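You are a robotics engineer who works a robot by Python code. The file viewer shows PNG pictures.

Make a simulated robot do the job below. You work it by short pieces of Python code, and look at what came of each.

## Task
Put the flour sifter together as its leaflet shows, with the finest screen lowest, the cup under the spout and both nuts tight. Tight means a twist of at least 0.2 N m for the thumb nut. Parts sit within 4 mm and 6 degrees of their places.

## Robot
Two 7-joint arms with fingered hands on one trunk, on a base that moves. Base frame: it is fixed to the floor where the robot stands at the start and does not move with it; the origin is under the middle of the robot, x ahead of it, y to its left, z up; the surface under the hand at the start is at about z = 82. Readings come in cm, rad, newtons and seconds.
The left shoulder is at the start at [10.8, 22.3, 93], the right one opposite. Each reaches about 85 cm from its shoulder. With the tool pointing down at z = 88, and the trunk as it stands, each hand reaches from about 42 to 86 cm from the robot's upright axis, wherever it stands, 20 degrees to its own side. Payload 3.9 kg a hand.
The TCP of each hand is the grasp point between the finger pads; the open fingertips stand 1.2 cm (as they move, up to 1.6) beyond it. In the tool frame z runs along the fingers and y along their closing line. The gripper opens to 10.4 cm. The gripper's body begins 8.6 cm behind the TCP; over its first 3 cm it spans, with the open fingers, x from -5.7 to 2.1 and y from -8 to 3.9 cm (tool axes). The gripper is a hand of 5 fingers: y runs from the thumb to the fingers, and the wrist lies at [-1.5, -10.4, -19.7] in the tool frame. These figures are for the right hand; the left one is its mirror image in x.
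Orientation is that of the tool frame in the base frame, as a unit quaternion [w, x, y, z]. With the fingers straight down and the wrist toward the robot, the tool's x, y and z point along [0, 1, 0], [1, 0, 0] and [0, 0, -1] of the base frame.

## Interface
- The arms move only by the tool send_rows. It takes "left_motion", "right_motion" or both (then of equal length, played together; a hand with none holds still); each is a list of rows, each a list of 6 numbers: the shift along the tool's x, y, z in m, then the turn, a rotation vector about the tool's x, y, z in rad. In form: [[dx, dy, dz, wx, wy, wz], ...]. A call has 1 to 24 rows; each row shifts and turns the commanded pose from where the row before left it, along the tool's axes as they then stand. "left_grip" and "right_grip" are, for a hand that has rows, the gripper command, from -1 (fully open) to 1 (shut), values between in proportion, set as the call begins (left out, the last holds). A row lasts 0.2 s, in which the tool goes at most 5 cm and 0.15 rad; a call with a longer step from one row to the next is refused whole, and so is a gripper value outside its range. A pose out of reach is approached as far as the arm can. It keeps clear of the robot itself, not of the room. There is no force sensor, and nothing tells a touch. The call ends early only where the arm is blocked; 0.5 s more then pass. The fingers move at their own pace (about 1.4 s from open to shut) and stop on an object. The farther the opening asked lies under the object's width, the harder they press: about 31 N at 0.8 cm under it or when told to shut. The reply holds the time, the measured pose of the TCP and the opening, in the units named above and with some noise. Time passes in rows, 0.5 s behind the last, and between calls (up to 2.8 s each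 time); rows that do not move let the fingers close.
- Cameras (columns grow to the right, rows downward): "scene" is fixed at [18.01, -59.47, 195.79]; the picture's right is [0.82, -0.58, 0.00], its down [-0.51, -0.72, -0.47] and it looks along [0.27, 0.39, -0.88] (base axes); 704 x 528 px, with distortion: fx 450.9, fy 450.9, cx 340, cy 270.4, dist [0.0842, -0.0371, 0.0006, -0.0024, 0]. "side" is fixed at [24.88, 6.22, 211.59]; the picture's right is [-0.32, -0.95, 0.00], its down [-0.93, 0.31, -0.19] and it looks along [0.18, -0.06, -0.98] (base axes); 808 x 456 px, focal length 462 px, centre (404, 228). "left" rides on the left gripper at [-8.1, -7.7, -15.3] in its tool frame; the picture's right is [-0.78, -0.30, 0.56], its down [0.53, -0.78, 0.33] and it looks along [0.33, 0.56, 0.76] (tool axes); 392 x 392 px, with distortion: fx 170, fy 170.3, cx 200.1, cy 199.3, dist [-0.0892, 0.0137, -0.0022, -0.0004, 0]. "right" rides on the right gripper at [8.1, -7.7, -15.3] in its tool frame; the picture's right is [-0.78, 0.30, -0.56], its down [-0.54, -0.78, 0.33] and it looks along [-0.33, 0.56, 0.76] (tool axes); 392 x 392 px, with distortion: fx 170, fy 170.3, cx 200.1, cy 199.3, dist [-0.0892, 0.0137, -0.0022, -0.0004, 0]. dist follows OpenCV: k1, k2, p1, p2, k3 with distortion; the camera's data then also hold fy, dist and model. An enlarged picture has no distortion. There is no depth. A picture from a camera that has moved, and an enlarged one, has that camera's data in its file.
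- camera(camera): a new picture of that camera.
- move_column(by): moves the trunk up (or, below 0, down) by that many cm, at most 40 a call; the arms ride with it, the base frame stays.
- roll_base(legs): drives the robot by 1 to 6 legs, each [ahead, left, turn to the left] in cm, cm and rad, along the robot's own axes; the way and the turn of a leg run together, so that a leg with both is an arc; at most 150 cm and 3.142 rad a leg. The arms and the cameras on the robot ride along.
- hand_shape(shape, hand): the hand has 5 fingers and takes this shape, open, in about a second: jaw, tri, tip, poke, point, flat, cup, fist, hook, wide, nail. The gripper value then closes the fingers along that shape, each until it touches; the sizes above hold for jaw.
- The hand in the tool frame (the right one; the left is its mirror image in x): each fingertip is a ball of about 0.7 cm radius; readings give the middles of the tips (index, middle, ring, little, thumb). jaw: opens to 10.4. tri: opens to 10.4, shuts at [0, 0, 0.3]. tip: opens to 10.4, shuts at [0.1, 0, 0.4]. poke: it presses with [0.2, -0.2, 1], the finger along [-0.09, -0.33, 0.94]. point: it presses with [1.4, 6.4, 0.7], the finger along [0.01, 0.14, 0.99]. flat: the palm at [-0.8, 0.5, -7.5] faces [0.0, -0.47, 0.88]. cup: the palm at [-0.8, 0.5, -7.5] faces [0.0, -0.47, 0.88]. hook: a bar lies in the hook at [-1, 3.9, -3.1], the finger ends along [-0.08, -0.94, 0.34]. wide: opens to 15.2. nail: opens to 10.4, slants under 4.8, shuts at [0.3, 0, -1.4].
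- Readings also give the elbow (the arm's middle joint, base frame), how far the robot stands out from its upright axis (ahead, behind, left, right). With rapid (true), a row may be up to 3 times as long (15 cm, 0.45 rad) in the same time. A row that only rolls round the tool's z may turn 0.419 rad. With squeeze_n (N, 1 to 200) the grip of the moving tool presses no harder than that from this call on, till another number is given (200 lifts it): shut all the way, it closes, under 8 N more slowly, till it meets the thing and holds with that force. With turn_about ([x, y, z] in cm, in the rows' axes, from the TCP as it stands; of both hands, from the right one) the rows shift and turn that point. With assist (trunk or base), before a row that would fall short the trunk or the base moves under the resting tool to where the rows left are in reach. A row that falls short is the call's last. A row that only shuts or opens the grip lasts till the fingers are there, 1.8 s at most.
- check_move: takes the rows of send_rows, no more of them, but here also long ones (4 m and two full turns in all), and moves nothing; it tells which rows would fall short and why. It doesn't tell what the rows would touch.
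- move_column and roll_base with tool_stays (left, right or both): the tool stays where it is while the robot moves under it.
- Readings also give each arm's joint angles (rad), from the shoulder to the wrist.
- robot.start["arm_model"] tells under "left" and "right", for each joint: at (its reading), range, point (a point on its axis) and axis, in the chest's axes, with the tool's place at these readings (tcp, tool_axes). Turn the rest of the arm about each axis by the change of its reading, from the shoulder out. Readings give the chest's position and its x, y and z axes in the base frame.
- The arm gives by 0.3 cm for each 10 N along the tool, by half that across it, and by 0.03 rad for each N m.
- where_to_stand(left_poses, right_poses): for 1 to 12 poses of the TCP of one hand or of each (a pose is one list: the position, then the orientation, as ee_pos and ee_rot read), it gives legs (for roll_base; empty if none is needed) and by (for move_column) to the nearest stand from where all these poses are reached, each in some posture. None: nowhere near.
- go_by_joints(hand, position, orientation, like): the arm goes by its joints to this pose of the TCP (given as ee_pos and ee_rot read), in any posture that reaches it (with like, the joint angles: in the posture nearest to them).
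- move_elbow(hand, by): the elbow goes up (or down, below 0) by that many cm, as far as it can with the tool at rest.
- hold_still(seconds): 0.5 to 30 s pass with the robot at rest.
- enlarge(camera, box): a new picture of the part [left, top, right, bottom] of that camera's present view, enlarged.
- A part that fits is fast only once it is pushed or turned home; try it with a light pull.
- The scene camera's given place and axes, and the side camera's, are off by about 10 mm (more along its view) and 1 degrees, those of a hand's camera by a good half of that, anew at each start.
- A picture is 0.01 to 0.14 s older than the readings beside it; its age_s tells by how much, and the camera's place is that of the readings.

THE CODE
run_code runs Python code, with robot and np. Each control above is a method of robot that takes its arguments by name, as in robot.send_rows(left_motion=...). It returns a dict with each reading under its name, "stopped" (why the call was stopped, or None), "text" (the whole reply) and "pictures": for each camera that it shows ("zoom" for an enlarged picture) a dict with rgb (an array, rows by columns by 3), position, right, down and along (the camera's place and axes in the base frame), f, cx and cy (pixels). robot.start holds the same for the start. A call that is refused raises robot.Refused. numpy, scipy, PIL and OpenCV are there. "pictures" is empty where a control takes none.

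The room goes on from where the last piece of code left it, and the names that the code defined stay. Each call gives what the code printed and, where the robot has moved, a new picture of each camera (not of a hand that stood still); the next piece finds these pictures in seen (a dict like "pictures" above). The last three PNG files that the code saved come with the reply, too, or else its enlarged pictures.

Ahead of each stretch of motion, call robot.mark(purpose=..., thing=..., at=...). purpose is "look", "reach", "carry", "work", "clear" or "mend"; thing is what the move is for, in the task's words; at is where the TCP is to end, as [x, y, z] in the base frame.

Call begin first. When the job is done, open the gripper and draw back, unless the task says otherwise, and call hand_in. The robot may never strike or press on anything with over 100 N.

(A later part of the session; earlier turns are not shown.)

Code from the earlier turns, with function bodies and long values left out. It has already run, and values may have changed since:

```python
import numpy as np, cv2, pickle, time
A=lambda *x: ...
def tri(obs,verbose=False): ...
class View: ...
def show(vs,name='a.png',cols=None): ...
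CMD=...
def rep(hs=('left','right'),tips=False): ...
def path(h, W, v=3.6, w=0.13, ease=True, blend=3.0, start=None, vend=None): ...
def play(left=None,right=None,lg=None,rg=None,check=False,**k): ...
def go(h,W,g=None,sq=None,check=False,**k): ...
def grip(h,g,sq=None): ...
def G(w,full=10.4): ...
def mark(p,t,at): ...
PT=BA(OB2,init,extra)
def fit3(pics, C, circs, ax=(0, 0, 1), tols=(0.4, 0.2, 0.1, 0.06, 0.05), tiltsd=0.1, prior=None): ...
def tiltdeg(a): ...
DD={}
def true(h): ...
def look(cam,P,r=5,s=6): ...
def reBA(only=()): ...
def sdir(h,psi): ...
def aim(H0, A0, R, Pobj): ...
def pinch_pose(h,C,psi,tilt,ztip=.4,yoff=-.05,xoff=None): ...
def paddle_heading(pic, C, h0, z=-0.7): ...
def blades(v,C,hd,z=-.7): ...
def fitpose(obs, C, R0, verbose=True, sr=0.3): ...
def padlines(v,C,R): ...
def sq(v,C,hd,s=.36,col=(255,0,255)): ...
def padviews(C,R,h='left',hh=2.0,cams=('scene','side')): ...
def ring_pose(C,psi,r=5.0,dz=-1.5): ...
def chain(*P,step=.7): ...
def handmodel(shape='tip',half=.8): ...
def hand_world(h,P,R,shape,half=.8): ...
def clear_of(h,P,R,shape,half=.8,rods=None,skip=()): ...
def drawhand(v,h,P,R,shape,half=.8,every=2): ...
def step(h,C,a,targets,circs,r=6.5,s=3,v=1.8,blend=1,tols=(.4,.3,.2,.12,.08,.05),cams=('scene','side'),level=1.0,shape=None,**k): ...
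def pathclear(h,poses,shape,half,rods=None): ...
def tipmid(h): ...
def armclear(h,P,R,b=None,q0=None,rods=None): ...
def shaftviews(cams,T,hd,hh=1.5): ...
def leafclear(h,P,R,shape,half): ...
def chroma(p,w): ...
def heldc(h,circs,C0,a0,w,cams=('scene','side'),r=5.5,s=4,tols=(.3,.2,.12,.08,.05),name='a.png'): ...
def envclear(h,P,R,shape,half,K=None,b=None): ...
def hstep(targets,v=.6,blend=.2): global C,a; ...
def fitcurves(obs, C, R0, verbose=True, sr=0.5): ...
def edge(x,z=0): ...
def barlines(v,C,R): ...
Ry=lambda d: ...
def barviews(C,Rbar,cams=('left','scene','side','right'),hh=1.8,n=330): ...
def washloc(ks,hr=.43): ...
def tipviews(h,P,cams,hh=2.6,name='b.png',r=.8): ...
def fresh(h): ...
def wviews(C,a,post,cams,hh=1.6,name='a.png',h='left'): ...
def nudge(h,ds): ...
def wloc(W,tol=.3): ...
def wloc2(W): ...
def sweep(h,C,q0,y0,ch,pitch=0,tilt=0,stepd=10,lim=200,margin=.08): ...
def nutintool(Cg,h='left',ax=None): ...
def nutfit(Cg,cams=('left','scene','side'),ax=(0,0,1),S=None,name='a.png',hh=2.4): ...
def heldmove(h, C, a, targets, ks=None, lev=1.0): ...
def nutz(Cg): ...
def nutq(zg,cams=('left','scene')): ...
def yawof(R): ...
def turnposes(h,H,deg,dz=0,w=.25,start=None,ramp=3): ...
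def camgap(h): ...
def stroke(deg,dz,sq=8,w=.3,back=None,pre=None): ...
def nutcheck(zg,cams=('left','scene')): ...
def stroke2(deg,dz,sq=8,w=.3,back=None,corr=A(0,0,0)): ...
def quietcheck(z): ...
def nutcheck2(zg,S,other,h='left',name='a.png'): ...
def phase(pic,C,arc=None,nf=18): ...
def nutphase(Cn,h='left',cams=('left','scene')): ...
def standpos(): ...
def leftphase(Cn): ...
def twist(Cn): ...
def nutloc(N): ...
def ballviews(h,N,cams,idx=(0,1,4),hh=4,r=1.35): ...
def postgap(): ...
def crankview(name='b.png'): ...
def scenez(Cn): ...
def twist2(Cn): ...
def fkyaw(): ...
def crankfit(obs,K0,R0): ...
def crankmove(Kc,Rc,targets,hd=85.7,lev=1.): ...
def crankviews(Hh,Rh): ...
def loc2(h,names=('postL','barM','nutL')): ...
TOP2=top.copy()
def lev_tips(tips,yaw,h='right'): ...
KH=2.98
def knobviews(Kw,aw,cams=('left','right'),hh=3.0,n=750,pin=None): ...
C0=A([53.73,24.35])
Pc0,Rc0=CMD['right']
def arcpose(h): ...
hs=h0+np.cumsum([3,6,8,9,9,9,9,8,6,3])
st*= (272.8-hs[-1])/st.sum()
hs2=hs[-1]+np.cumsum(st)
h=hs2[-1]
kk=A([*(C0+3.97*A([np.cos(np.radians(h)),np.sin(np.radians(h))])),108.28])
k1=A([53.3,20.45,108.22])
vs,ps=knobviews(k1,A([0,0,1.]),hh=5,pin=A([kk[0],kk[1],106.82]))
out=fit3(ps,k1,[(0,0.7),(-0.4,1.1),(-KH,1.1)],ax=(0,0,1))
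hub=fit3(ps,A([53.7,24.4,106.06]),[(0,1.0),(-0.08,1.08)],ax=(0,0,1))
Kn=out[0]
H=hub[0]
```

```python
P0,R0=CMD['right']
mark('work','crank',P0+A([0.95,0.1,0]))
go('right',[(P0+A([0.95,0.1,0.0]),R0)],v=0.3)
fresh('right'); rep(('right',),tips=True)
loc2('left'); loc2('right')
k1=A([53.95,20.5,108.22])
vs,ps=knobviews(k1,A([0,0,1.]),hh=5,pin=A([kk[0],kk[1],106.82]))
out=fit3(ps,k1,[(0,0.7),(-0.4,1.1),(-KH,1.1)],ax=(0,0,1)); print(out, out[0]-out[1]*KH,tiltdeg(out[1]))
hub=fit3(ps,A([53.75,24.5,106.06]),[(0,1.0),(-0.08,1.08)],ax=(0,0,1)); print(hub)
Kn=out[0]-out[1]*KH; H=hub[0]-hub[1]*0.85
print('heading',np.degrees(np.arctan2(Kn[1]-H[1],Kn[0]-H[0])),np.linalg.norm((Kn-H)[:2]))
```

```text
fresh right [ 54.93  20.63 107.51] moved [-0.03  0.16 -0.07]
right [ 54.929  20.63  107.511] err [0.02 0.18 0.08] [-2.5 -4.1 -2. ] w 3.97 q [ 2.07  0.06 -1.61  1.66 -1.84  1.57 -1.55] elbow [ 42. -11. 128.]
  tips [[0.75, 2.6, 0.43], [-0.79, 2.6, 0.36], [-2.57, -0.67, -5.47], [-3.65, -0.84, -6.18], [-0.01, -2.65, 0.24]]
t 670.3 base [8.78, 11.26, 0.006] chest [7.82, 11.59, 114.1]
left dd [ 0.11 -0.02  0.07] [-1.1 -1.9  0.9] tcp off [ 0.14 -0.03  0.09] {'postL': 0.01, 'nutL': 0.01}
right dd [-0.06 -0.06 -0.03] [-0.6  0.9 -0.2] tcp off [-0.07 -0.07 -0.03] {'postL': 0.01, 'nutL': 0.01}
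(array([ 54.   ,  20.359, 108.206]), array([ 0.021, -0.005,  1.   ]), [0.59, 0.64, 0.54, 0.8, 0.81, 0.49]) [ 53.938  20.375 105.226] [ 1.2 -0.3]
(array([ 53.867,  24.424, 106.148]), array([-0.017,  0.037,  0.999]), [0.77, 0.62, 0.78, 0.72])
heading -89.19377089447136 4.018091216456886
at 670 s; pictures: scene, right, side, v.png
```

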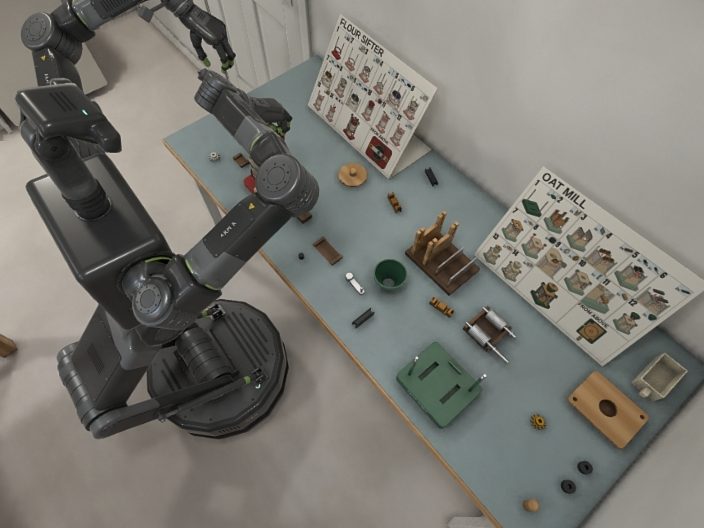

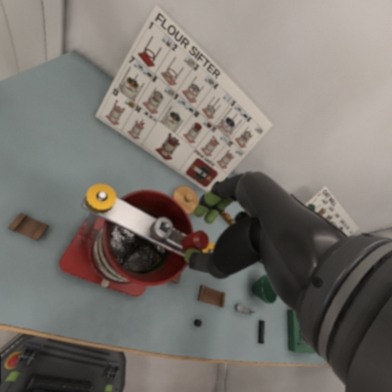

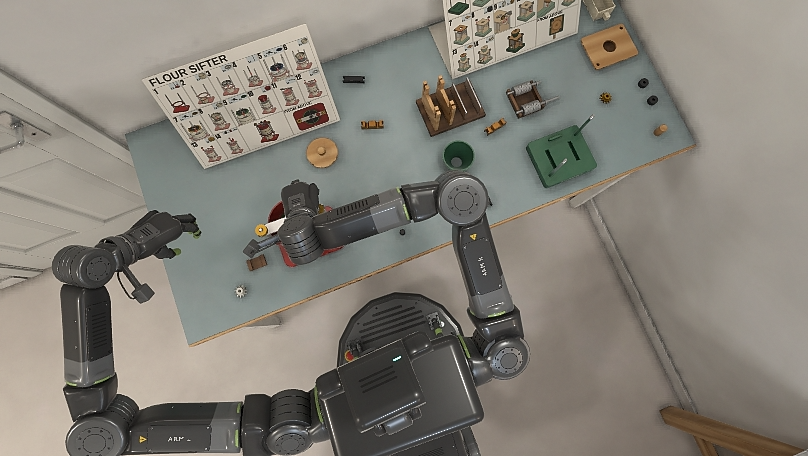

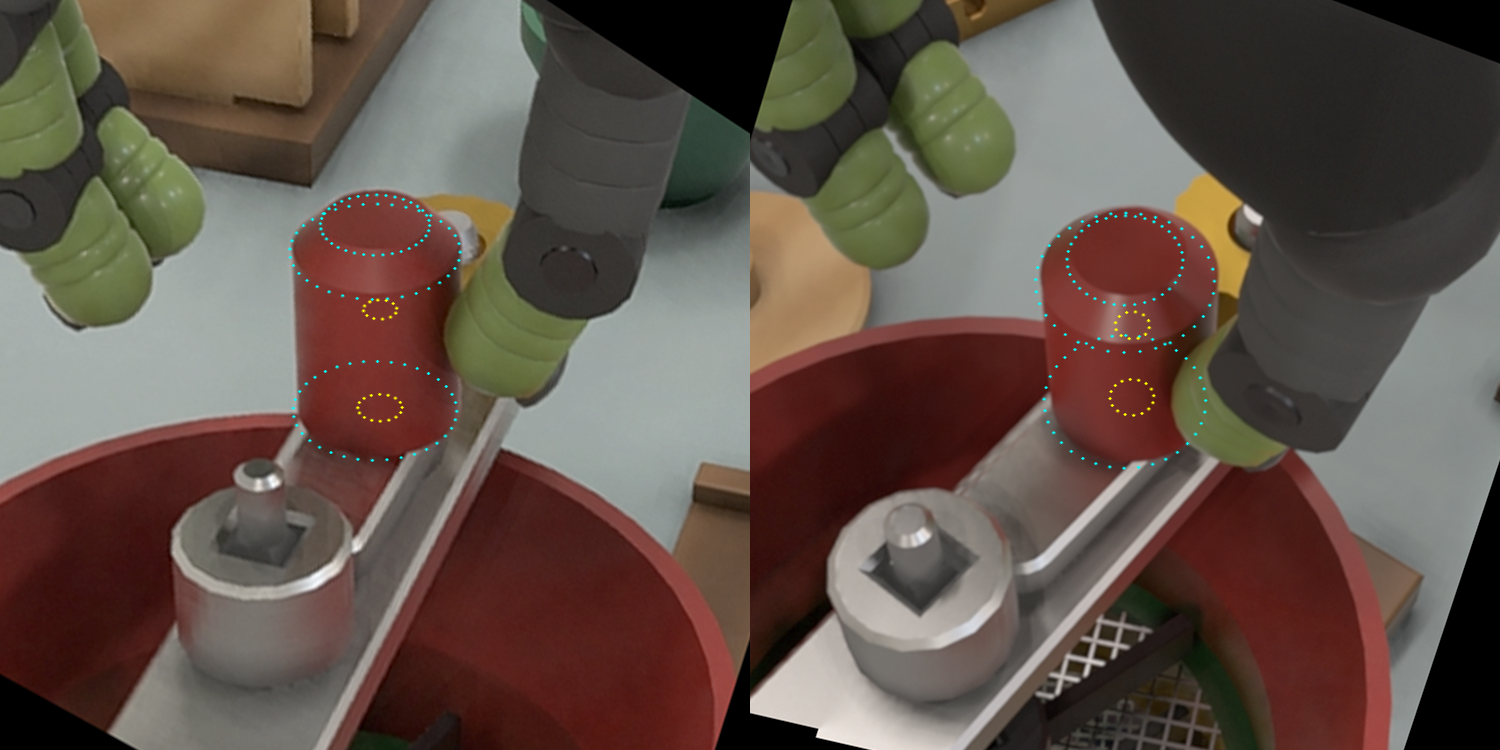

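```python
Kc=A(PT['cap']); print(Kc)
tipsC=[[0.88,1.1,0.39],[-0.89,1.1,0.35],[0,0,0],[0,0,0],[-0.03,-1.45,0.27]]
Rcap,n=lev_tips(tipsC,0); print(n)
P0,R0=CMD['right']
for yaw in [0,15,-15]:
    Rcap,n=lev_tips(tipsC,yaw)
    W=[(P0+A([-0.6,0,1.5]),R0),(P0+A([-0.9,0,5]),R0),(A([50,8,110.5]),Rcap),(A([Kc[0],Kc[1]+1,100]),Rcap),(A([Kc[0],Kc[1],90]),Rcap),(A([Kc[0],Kc[1],83.3]),Rcap)]
    print(yaw, go('right',W,check=True))
ps_=look('scene',Kc,r=3); pd_=look('side',Kc,r=3)
vs=[View(ps_,Kc-A([0,0,0.7]),2,600,'cam',2.0),View(pd_,Kc-A([0,0,0.7]),2,600,'cam',2.0)]
for v in vs: v.circ(Kc,0.61); v.circ(A([Kc[0],Kc[1],81.92]),0.78)
show(vs,'v.png',2)
```

```text
[46.633 -0.905 83.375]
[-0.023 -0.039  0.999]
0 every row is in reach
right fingertips at the last pose, as now bent (base frame): [[49.3, 0.1, 83.0], [49.3, -1.5, 83.0], [45.7, -3.4, 88.7], [45.6, -4.5, 89.3], [44.0, -0.7, 82.9]]
15 every row is in reach
right fingertips at the last pose, as now bent (base frame): [[49.0, 0.7, 83.0], [49.4, -0.8, 83.0], [46.4, -3.5, 88.7], [46.6, -4.6, 89.4], [44.0, -1.4, 82.9]]
-15 every row is in reach
right fingertips at the last pose, as now bent (base frame): [[49.4, -0.6, 83.0], [49.0, -2.2, 83.0], [45.1, -3.0, 88.7], [44.6, -4.1, 89.3], [44.1, 0.0, 82.9]]
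at 670 s; pictures: scene, side, v.png
```

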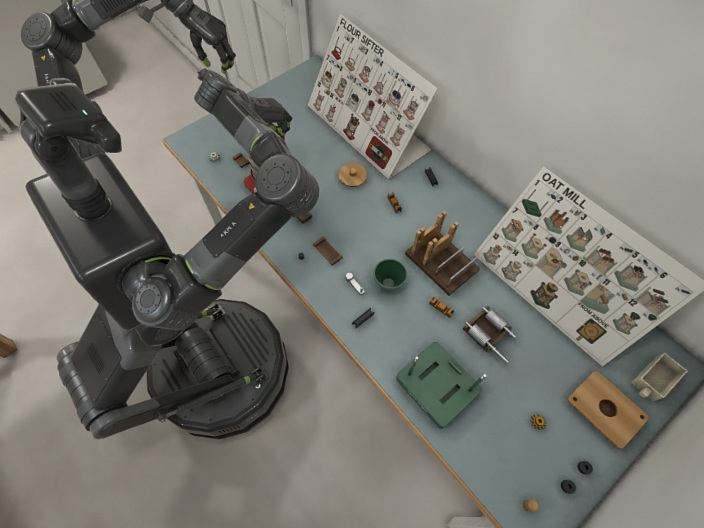

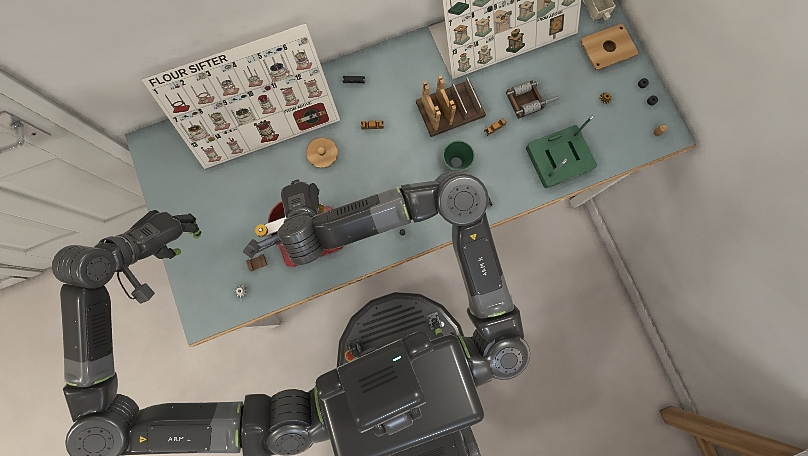

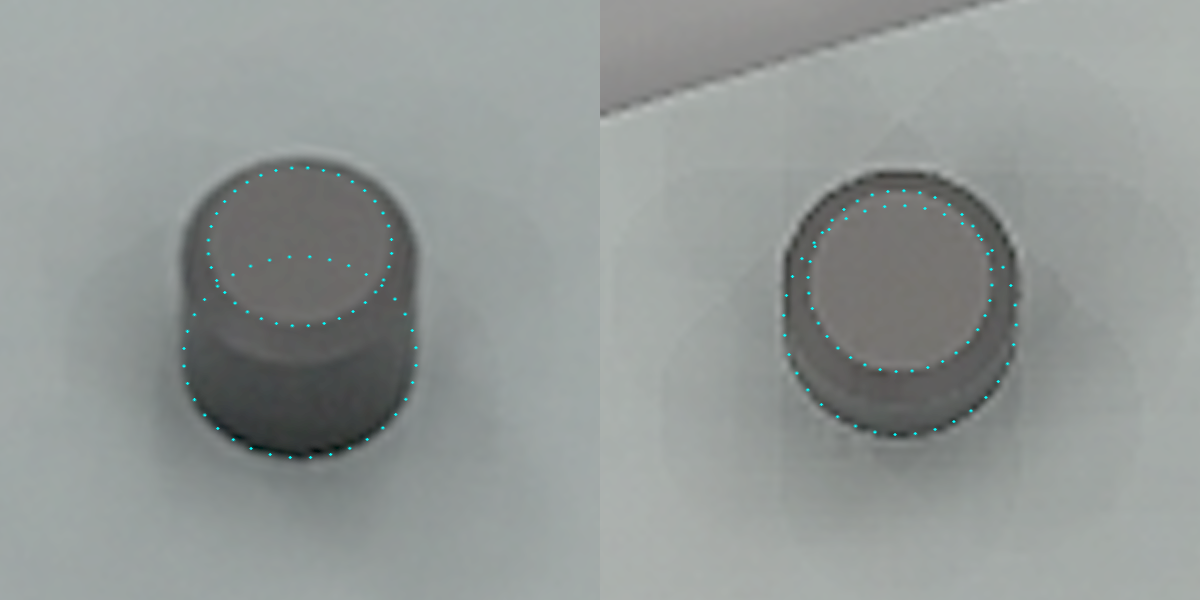

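```python
Rcap,n=lev_tips(tipsC,0)
mark('reach','black cap',[Kc[0],Kc[1],83.3])
W=[(P0+A([-0.6,0,1.2]),R0),(P0+A([-0.9,0,5]),R0),(A([50,8,110.5]),Rcap),(A([Kc[0],Kc[1]+1,100]),Rcap),(A([Kc[0],Kc[1],91]),Rcap),(A([Kc[0],Kc[1],85.3]),Rcap)]
pp=path('right',W)
print(len(pp), [np.round(p[0],2).tolist() for p in pp[:6]])
play(right=pp[:4]) if False else None
```

```text
15 [[54.51, 20.45, 108.56], [54.09, 20.38, 111.15], [53.26, 18.14, 112.07], [52.16, 14.71, 111.54], [51.05, 11.27, 111.01], [49.98, 8.03, 110.14]]
at 670 s; pictures: none, as the robot has not moved
```

```python
W=[(P0+A([-0.8,0,0.5]),R0),(P0+A([-0.9,0,5.5]),R0),(A([50,8,111]),Rcap),(A([Kc[0],Kc[1]+1,100]),Rcap),(A([Kc[0],Kc[1],91]),Rcap),(A([Kc[0],Kc[1],85.5]),Rcap)]
pp=path('right',W,blend=2.0)
print([np.round(p[0],2).tolist() for p in pp[:5]])
play(right=pp)
fresh('right'); rep(('right',),tips=True)
DD.pop('right',None)
P,R=true('right')
pr=look('right',Kc-A([0,0,0.7]),r=3)
v=View(pr,Kc-A([0,0,0.7]),2.0,600,'cam',2.0)
v.circ(Kc,0.6); v.circ(Kc-A([0,0,0.2]),0.8); v.circ(A([Kc[0],Kc[1],81.92]),0.8)
vs=[v]
for cam in ['scene','side']:
    C=A([53.8,24.3,106]); p=look(cam,C,r=9); v=View(p,C,9,600,'cam'); v.circ(TOP2,0.22,dots=12); v.circ(PT['postL'],0.3,dots=12); v.circ(PT['postR'],0.3,dots=12); v.circ(A([53.94,20.38,108.22]),0.7); vs.append(v)
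show(vs,'v.png',3)
print(standpos())
```

```text
[[54.27, 20.45, 108.23], [54.05, 20.45, 110.73], [53.62, 19.26, 112.74], [52.58, 16.01, 112.24], [51.53, 12.76, 111.74]]
fresh right [46.62 -0.85 85.46] moved [-0.02 -0.14  0.05]
right [46.616 -0.849 85.455] err [-0.02  0.06 -0.04] [-2.1 -4.7 -1.8] w 3.97 q [ 1.62  0.76 -1.95  2.42 -2.57  1.44 -1.3 ] elbow [ 37. -32. 113.]
  tips [[0.75, 2.6, 0.43], [-0.79, 2.6, 0.36], [-2.57, -0.67, -5.47], [-3.65, -0.84, -6.18], [-0.01, -2.65, 0.24]]
t 673.9 base [8.78, 11.26, 0.006] chest [7.89, 11.57, 114.12]
[('postL', 'scene', [-0.01, 0.03], np.float64(0.3), 0.75), ('postL', 'side', [-0.01, 0.0], np.float64(0.3), 1.0), ('postR', 'scene', [0.01, 0.02], np.float64(0.3), 0.96), ('postR', 'side', [0.01, -0.01], np.float64(0.3), 1.0)]
at 674 s; pictures: scene, right, side, v.png
```

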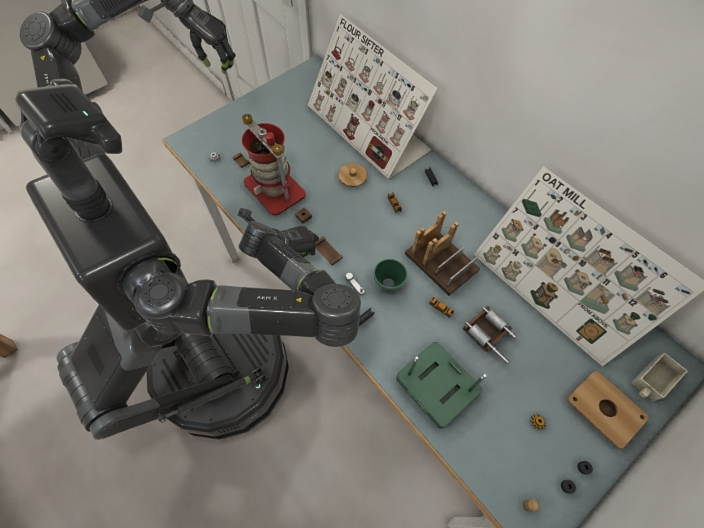

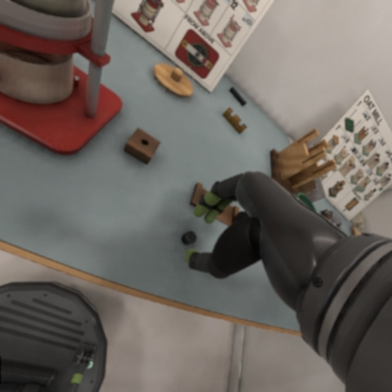

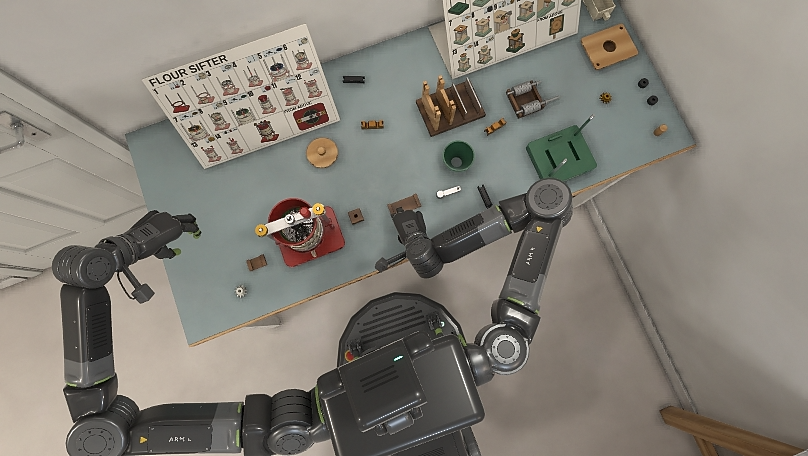

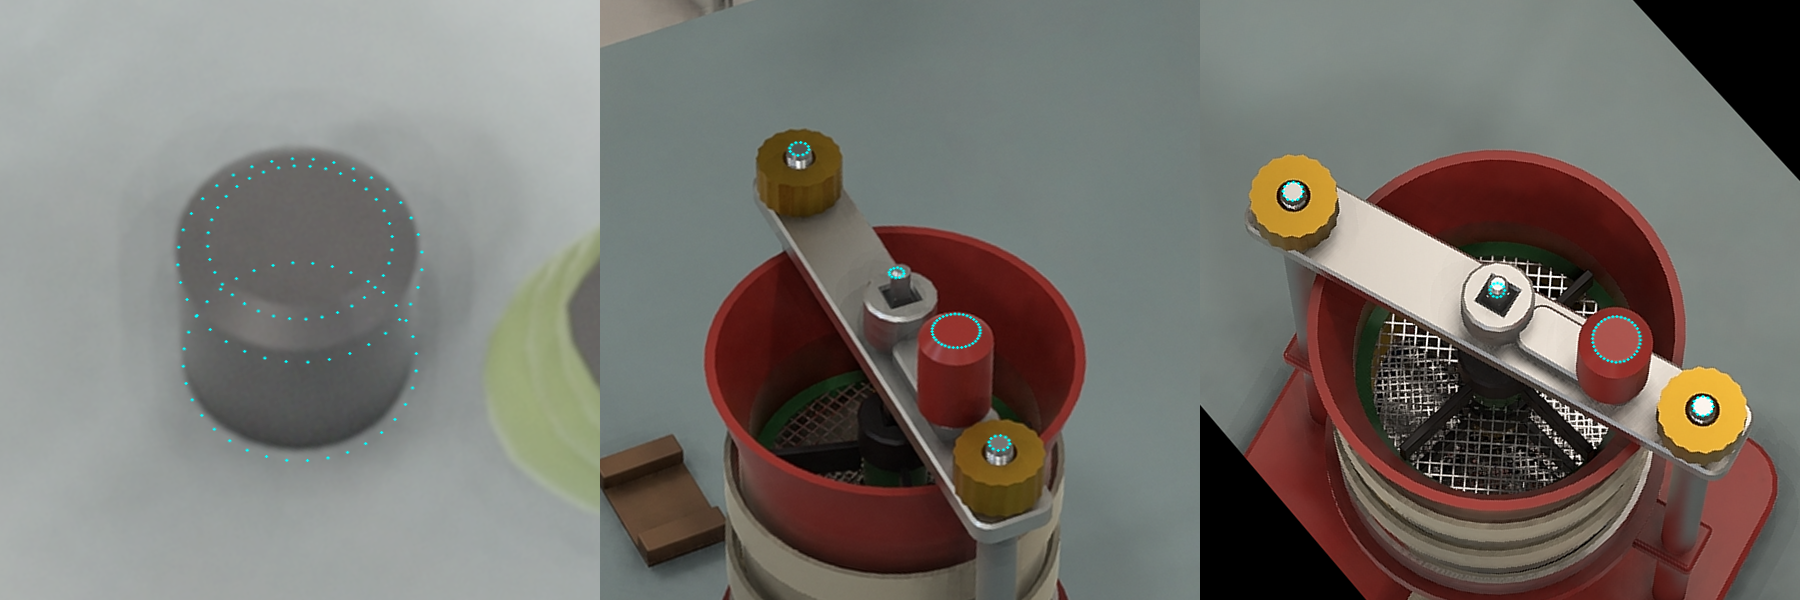

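```python
vs=[]
for cam in ['side','scene']:
    C=A([53.8,24.42,106.06]); p=look(cam,C,r=2); v=View(p,C,1.4,700,'top',1.0); vs.append(v)
for cam in ['side','scene']:
    C=A([53.75,24.4,98.5]); p=look(cam,C,r=6); v=View(p,C,6,700,'top',1.8); vs.append(v)
show(vs,'v.png',2)
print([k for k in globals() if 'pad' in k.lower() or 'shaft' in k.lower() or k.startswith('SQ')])
```

```text
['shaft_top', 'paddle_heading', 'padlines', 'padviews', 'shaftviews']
at 674 s; pictures: v.png
```

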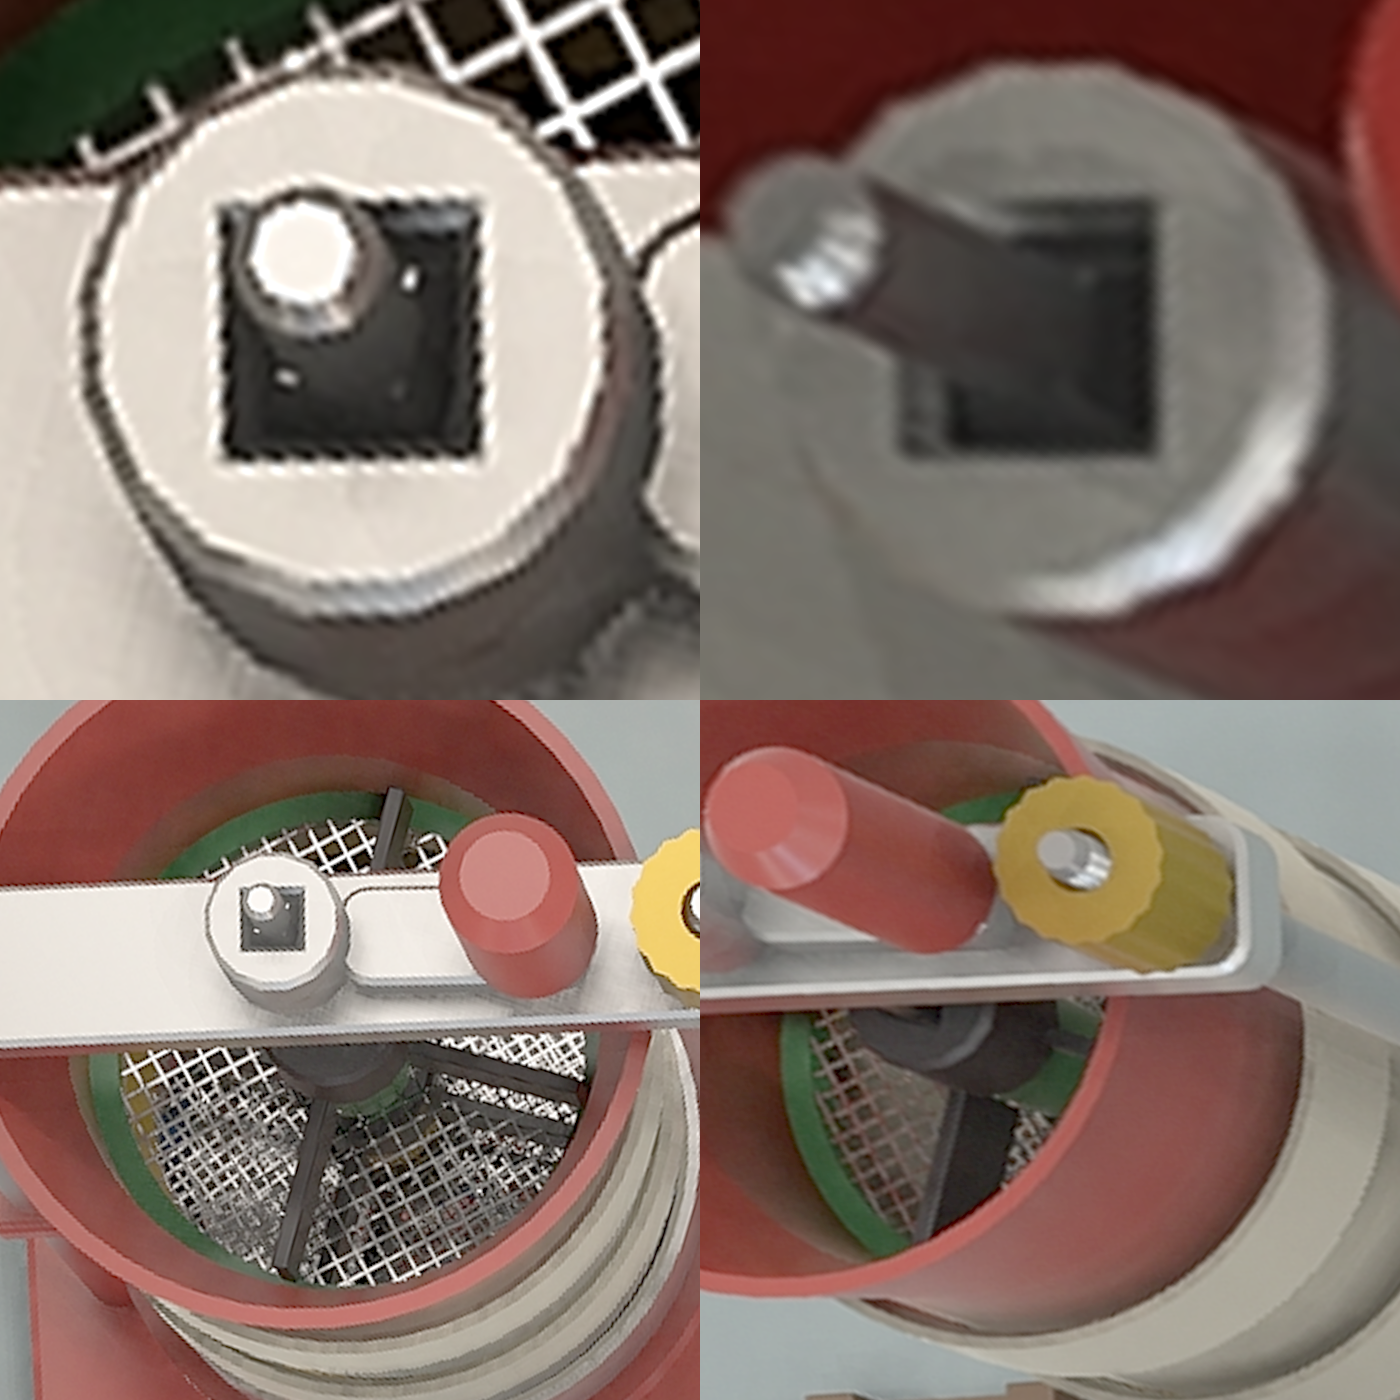

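```python
cenC=A([0,-0.02,0.33])
Pt=A([Kc[0]+0.04,Kc[1]-0.02,83.15])-Rcap@cenC
print(Pt)
mark('reach','black cap',Pt)
go('right',[(A([Pt[0]-0.03,Pt[1]-0.05,Pt[2]]),Rcap)],v=0.8,g=G(2.8))
fresh('right'); rep(('right',),tips=True)
DD.pop('right',None)
def capviews(Cw,aw,cams=('right',),hh=2.5,n=750,extra=None,gain=1.8):
    vs=[];ps=[]
    C=Cw-aw*0.9
    for cam in cams:
        p=look(cam,C,r=hh+0.5); ps.append(p)
        v=View(p,C,hh,n,'cam',gain)
        v.circ(Cw,0.6,ax=aw); v.circ(Cw-aw*0.2,0.8,ax=aw); v.circ(Cw-aw*CH,0.8,ax=aw)
        if extra is not None:
            v.circ(extra,0.22,col=(255,255,0),dots=12); v.circ(A([extra[0],extra[1],106.06]),0.3,col=(255,255,0),dots=16)
        vs.append(v)
    show(vs,'v.png',len(cams))
    return vs,ps
CH=1.46
P,R=true('right'); print('centre',P+R@cenC)
vs,ps=capviews(Kc,A([0,0,1.]),hh=3.2,n=900)
```

```text
[46.68  -0.932 83.48 ]
fresh right [46.64 -0.87 83.34] moved [ 0.11  0.01 -0.1 ]
right [46.642 -0.869 83.343] err [-0.01  0.11 -0.14] [-2.3 -5.4 -2.6] w 2.92 q [ 1.57  0.76 -1.98  2.39 -2.64  1.43 -1.29] elbow [ 37. -32. 111.]
  tips [[0.89, 1.95, 0.4], [-0.79, 2.07, 0.45], [-2.48, -0.73, -5.64], [-3.65, -0.84, -6.18], [0.01, -2.23, 0.34]]
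t 675.3 base [8.78, 11.26, 0.006] chest [7.89, 11.58, 114.12]
centre [46.636 -0.862 83.013]
at 675 s; pictures: scene, right, side, v.png
```

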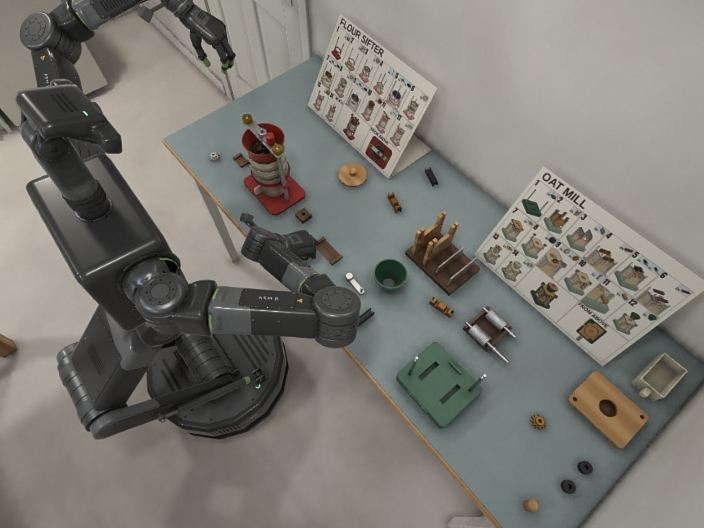

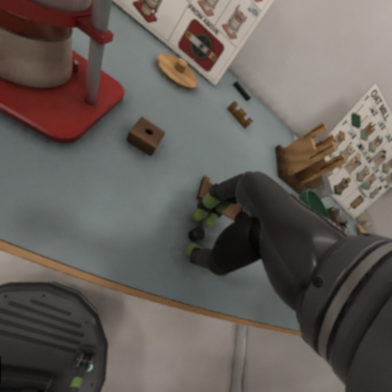

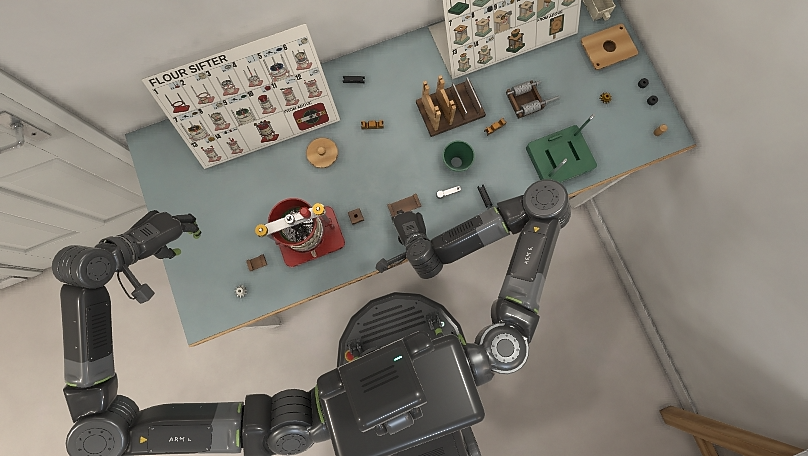

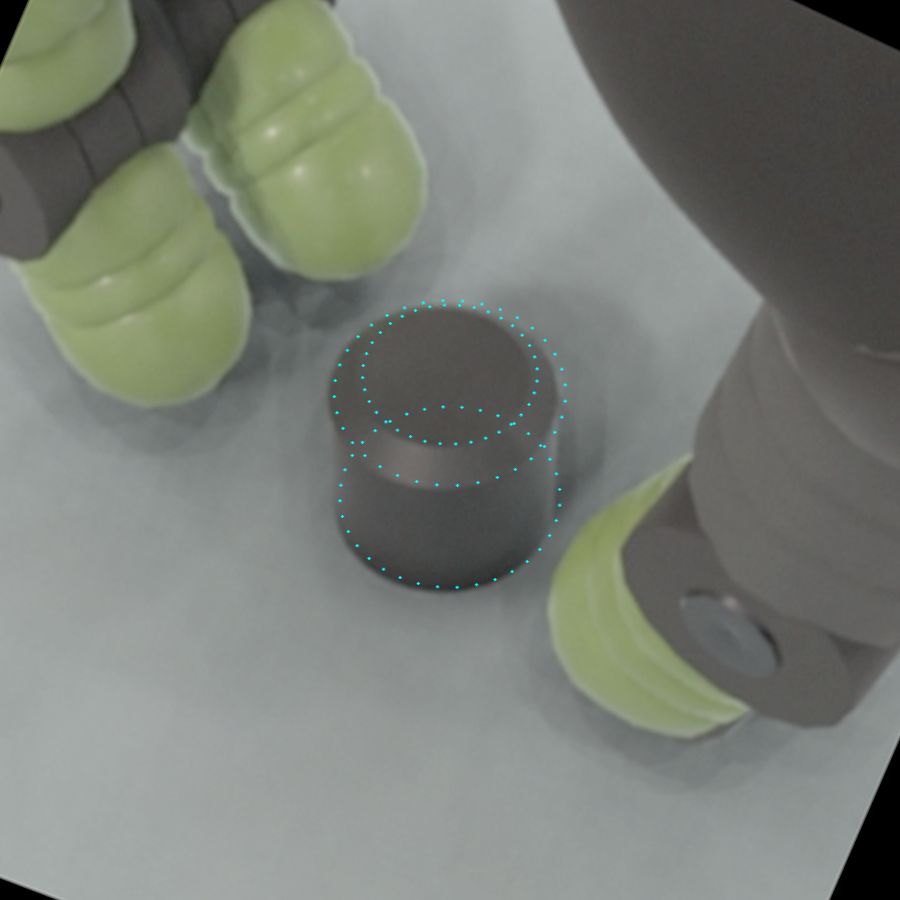

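```python
P0,R0=CMD['right']
play(right=[(P0+A([0,0,-0.12]),R0)]*6,rg=1.0,squeeze_n=6)
fresh('right'); rep(('right',),tips=True)
DD.pop('right',None)
P,R=true('right'); print('centre',P+R@cenC)
vs,ps=capviews(Kc,A([0,0,1.]),hh=3.2,n=900)
```

```text
fresh right [46.62 -0.87 83.18] moved [ 0.06  0.04 -0.08]
right [46.625 -0.867 83.178] err [-0.03  0.12 -0.18] [ 0.2 -4.9 -1.1] w 0.82 q [ 1.57  0.76 -1.98  2.39 -2.64  1.43 -1.29] elbow [ 37. -32. 112.]
  tips [[0.8, 0.91, 0.41], [-0.81, 0.9, 0.41], [-2.52, -0.63, -5.85], [-3.62, -0.82, -6.53], [0.07, -1.45, 0.33]]
t 677.0 base [8.78, 11.26, 0.006] chest [7.88, 11.58, 114.12]
centre [46.619 -0.86  82.848]
at 677 s; pictures: scene, right, side, v.png
```

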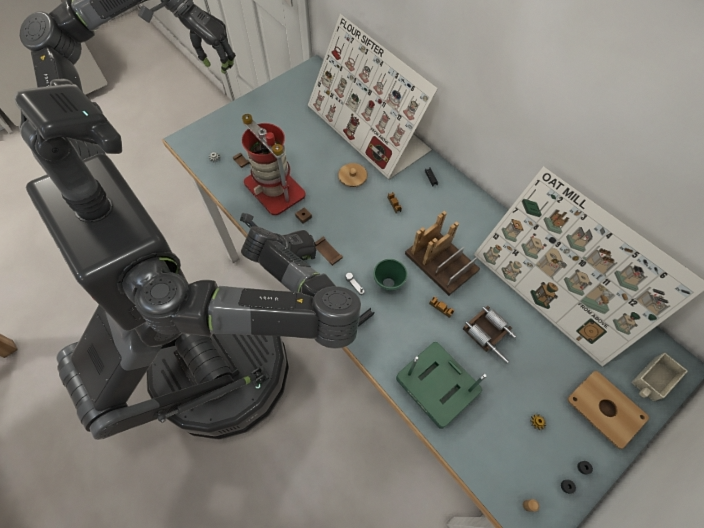

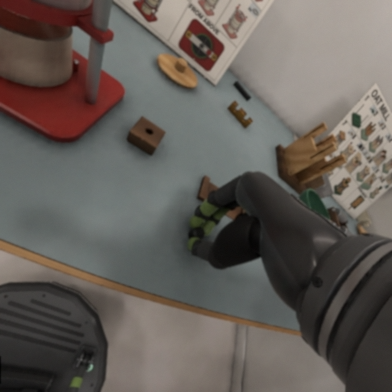

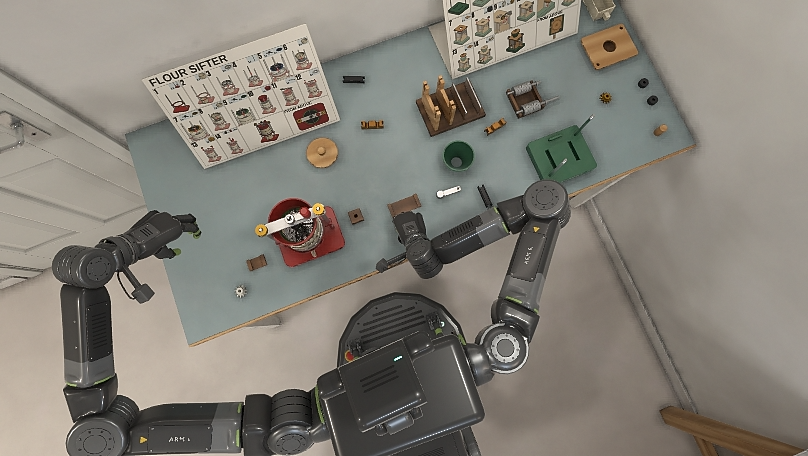

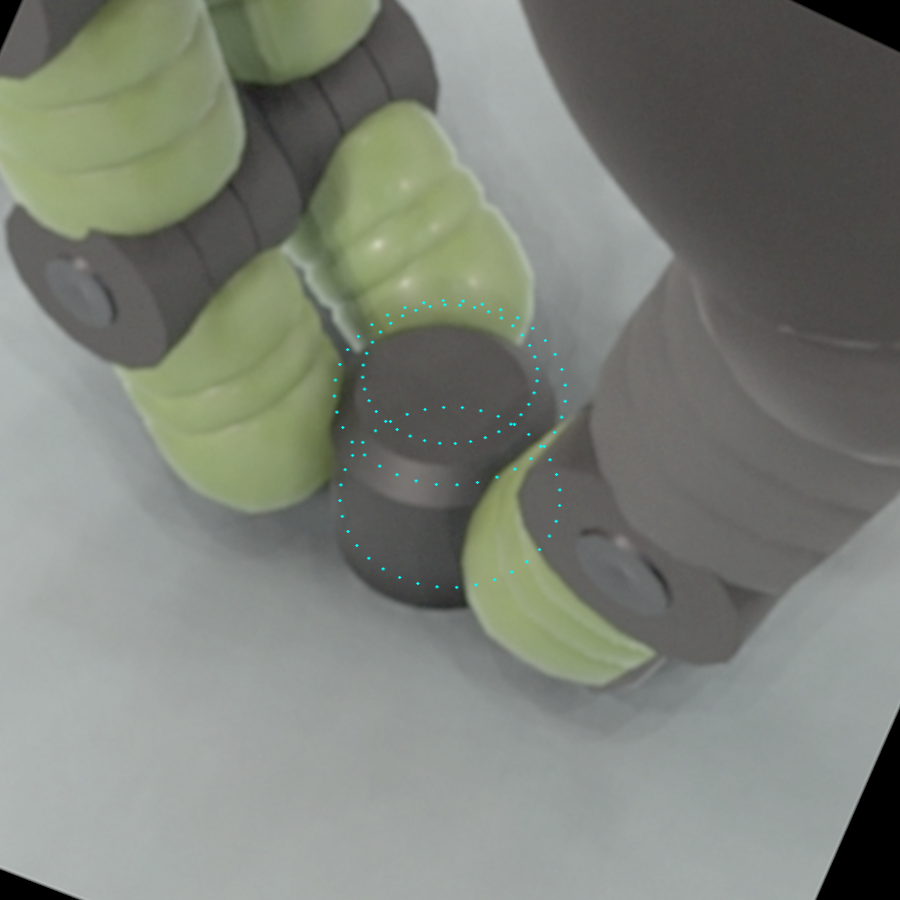

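```python
Capp=A([46.60,-0.80,83.275]); Ct=R.T@(Capp-P); act=R.T@A([0,0,1.]); print(Ct,act)
loc2('left')
vs=[];ps=[]
C=A([53.83,24.4,107.13])
for cam in ['side','scene','left']:
    p=look(cam,C,r=2); v=View(p,C,1.0,500,'cam',1.0); v.circ(C,0.21,dots=16); v.circ(C-A([0,0,0.09]),0.3,dots=24); vs.append(v); ps.append(p)
show(vs,'v.png',3)
print(fit3(ps,C,[(0,0.21),(-0.09,0.3)],tols=(0.1,0.06,0.04,0.04),tiltsd=0.01))
```

```text
[ 0.07  -0.021 -0.096] [ 0.023  0.044 -0.999]
left dd [ 0.11 -0.02  0.07] [-1.  -2.   0.9] tcp off [ 0.14 -0.02  0.09] {'postL': 0.01, 'nutL': 0.01}
(array([ 53.877,  24.435, 107.158]), array([ 0.008, -0.004,  1.   ]), [1.0, 0.74, 0.71, 0.93, 0.9, 0.97])
at 677 s; pictures: v.png
```

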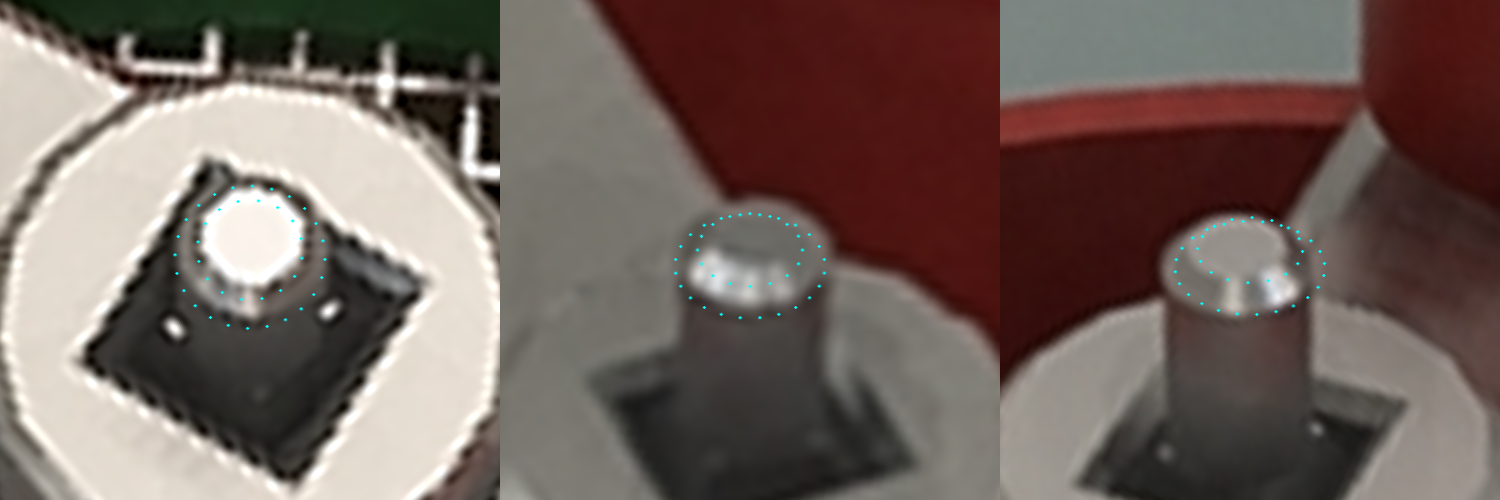

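```python
TIP=A([53.877,24.435,107.15])
P0,R0=CMD['right']
Pend=TIP+A([0,0,0.9+CH])-R@Ct; print(Pend)
mark('carry','black cap',Pend-A([0,0,2.0]))
W=[(P0+A([0,0,9]),R0),(A([49,5,108]),R0),(A([52,13,112.5]),R0),(A([Pend[0],Pend[1]-0.5,112.5]),R0),(A([Pend[0],Pend[1]-0.08,Pend[2]]),R0)]
pp=path('right',W,v=3.4)
pp=[(P0+A([0,0,0.5]),R0)]+path('right',W,v=3.4,start=(P0+A([0,0,0.5]),R0))
print([np.round(p[0],1).tolist() for p in pp])
play(right=pp)
fresh('right'); rep(('right',),tips=True)
loc2('left'); loc2('right')
P,R=true('right'); Cw=P+R@Ct; aw=R@act; print(Cw,tiltdeg(aw),'bottom',Cw-aw*CH,'tip',TIP)
vs,ps=capviews(Cw,aw,cams=('left','right'),hh=2.8,extra=TIP)
```

```text
[ 53.902  24.368 109.413]
[[46.7, -1.0, 83.9], [46.7, -1.0, 85.0], [46.7, -1.0, 87.5], [46.7, -1.0, 90.8], [46.9, -0.4, 94.0], [47.4, 0.8, 97.1], [47.8, 2.0, 100.1], [48.3, 3.2, 103.2], [48.7, 4.4, 106.3], [49.5, 6.2, 108.7], [50.5, 9.0, 110.2], [51.5, 11.7, 111.8], [52.3, 14.8, 112.5], [52.9, 18.0, 112.5], [53.5, 21.3, 112.5], [53.9, 23.7, 111.8], [53.9, 24.2, 110.1], [53.9, 24.3, 109.4]]
fresh right [ 53.87  24.48 109.52] moved [ 0.04 -0.03  0.09]
right [ 53.869  24.477 109.519] err [-0.03  0.19  0.11] [ 0.3 -6.2 -3.1] w 0.86 q [ 2.07 -0.02 -1.56  1.57 -1.83  1.58 -1.53] elbow [ 42.  -8. 128.]
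  tips [[0.91, 1.04, 0.4], [-0.86, 0.98, 0.42], [-2.46, -0.44, -6.45], [-3.74, -0.46, -6.9], [0.06, -1.41, 0.33]]
t 681.1 base [8.78, 11.26, 0.006] chest [8.06, 11.79, 114.21]
left dd [ 0.11 -0.03  0.07] [-1.2 -2.   0.9] tcp off [ 0.14 -0.03  0.09] {'postL': 0.01, 'nutL': 0.0}
right dd [-0.05 -0.02 -0.02] [-0.1  0.8 -0.2] tcp off [-0.07 -0.02 -0.03] {'postL': 0.01, 'nutL': 0.01}
[ 53.778  24.525 109.589] [-0.03 -0.  ] bottom [ 53.778  24.525 108.129] tip [ 53.877  24.435 107.15 ]
at 681 s; pictures: scene, right, side, v.png
```

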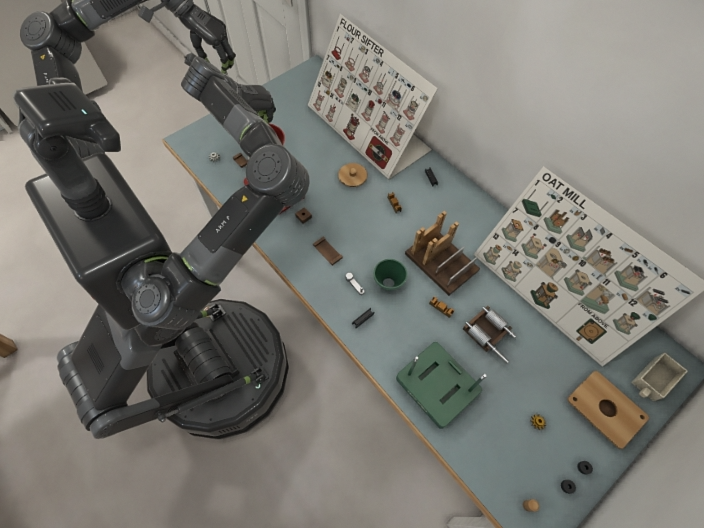

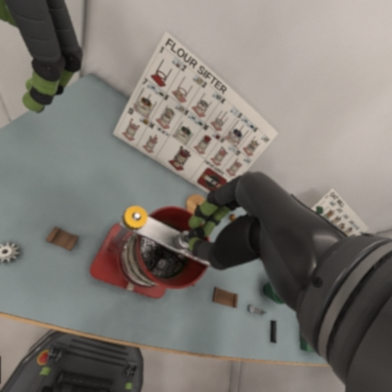

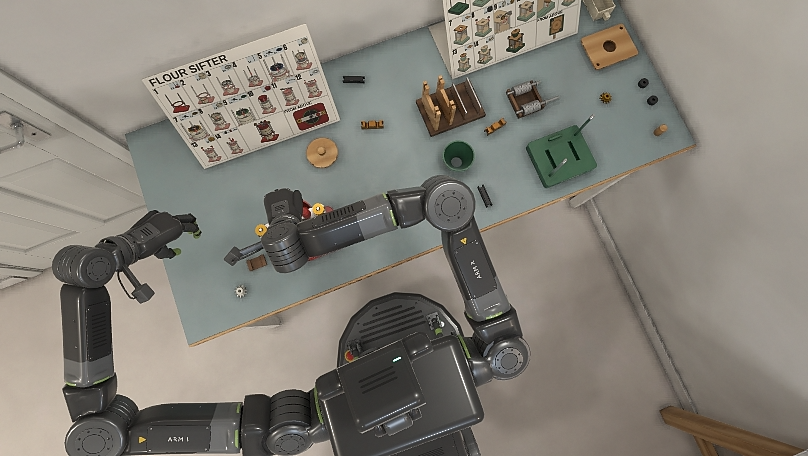

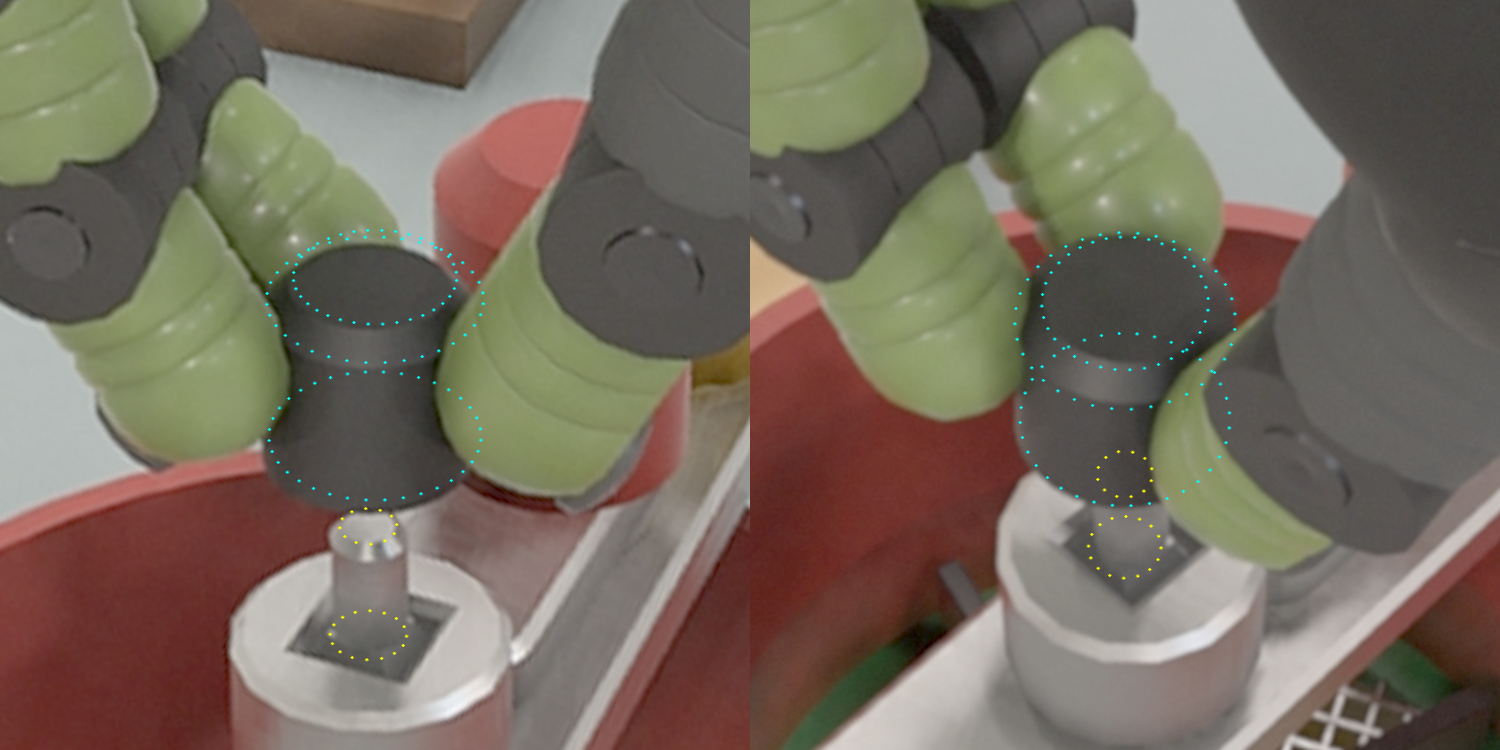

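```python
for C0_ in [Cw, Cw+A([0.1,-0.08,-0.17])]:
    out=fit3(ps,C0_,[(0,0.6),(-0.2,0.8),(-CH,0.8)],ax=aw,tols=(0.15,0.1,0.06,0.05),tiltsd=0.03); print(out, tiltdeg(out[1]))
c1=tri([vs[0].obs((369,286)),vs[1].obs((374,303))],verbose=True)
Cw2=out[0]; aw2=out[1]
vs2,ps2=capviews(Cw2,aw2,cams=('left','right'),hh=1.8,extra=TIP,gain=2.2)
```

```text
(array([ 53.894,  24.393, 109.385]), array([-0.   , -0.059,  0.998]), [0.74, 0.58, 0.42, 0.69, 0.84, 0.43]) [-0.01 -3.37]
(array([ 53.894,  24.393, 109.385]), array([-0.002, -0.06 ,  0.998]), [0.74, 0.58, 0.42, 0.68, 0.83, 0.41]) [-0.09 -3.43]
tri [ 53.861  24.456 109.436] miss [0.002 0.002]
at 681 s; pictures: v.png
```

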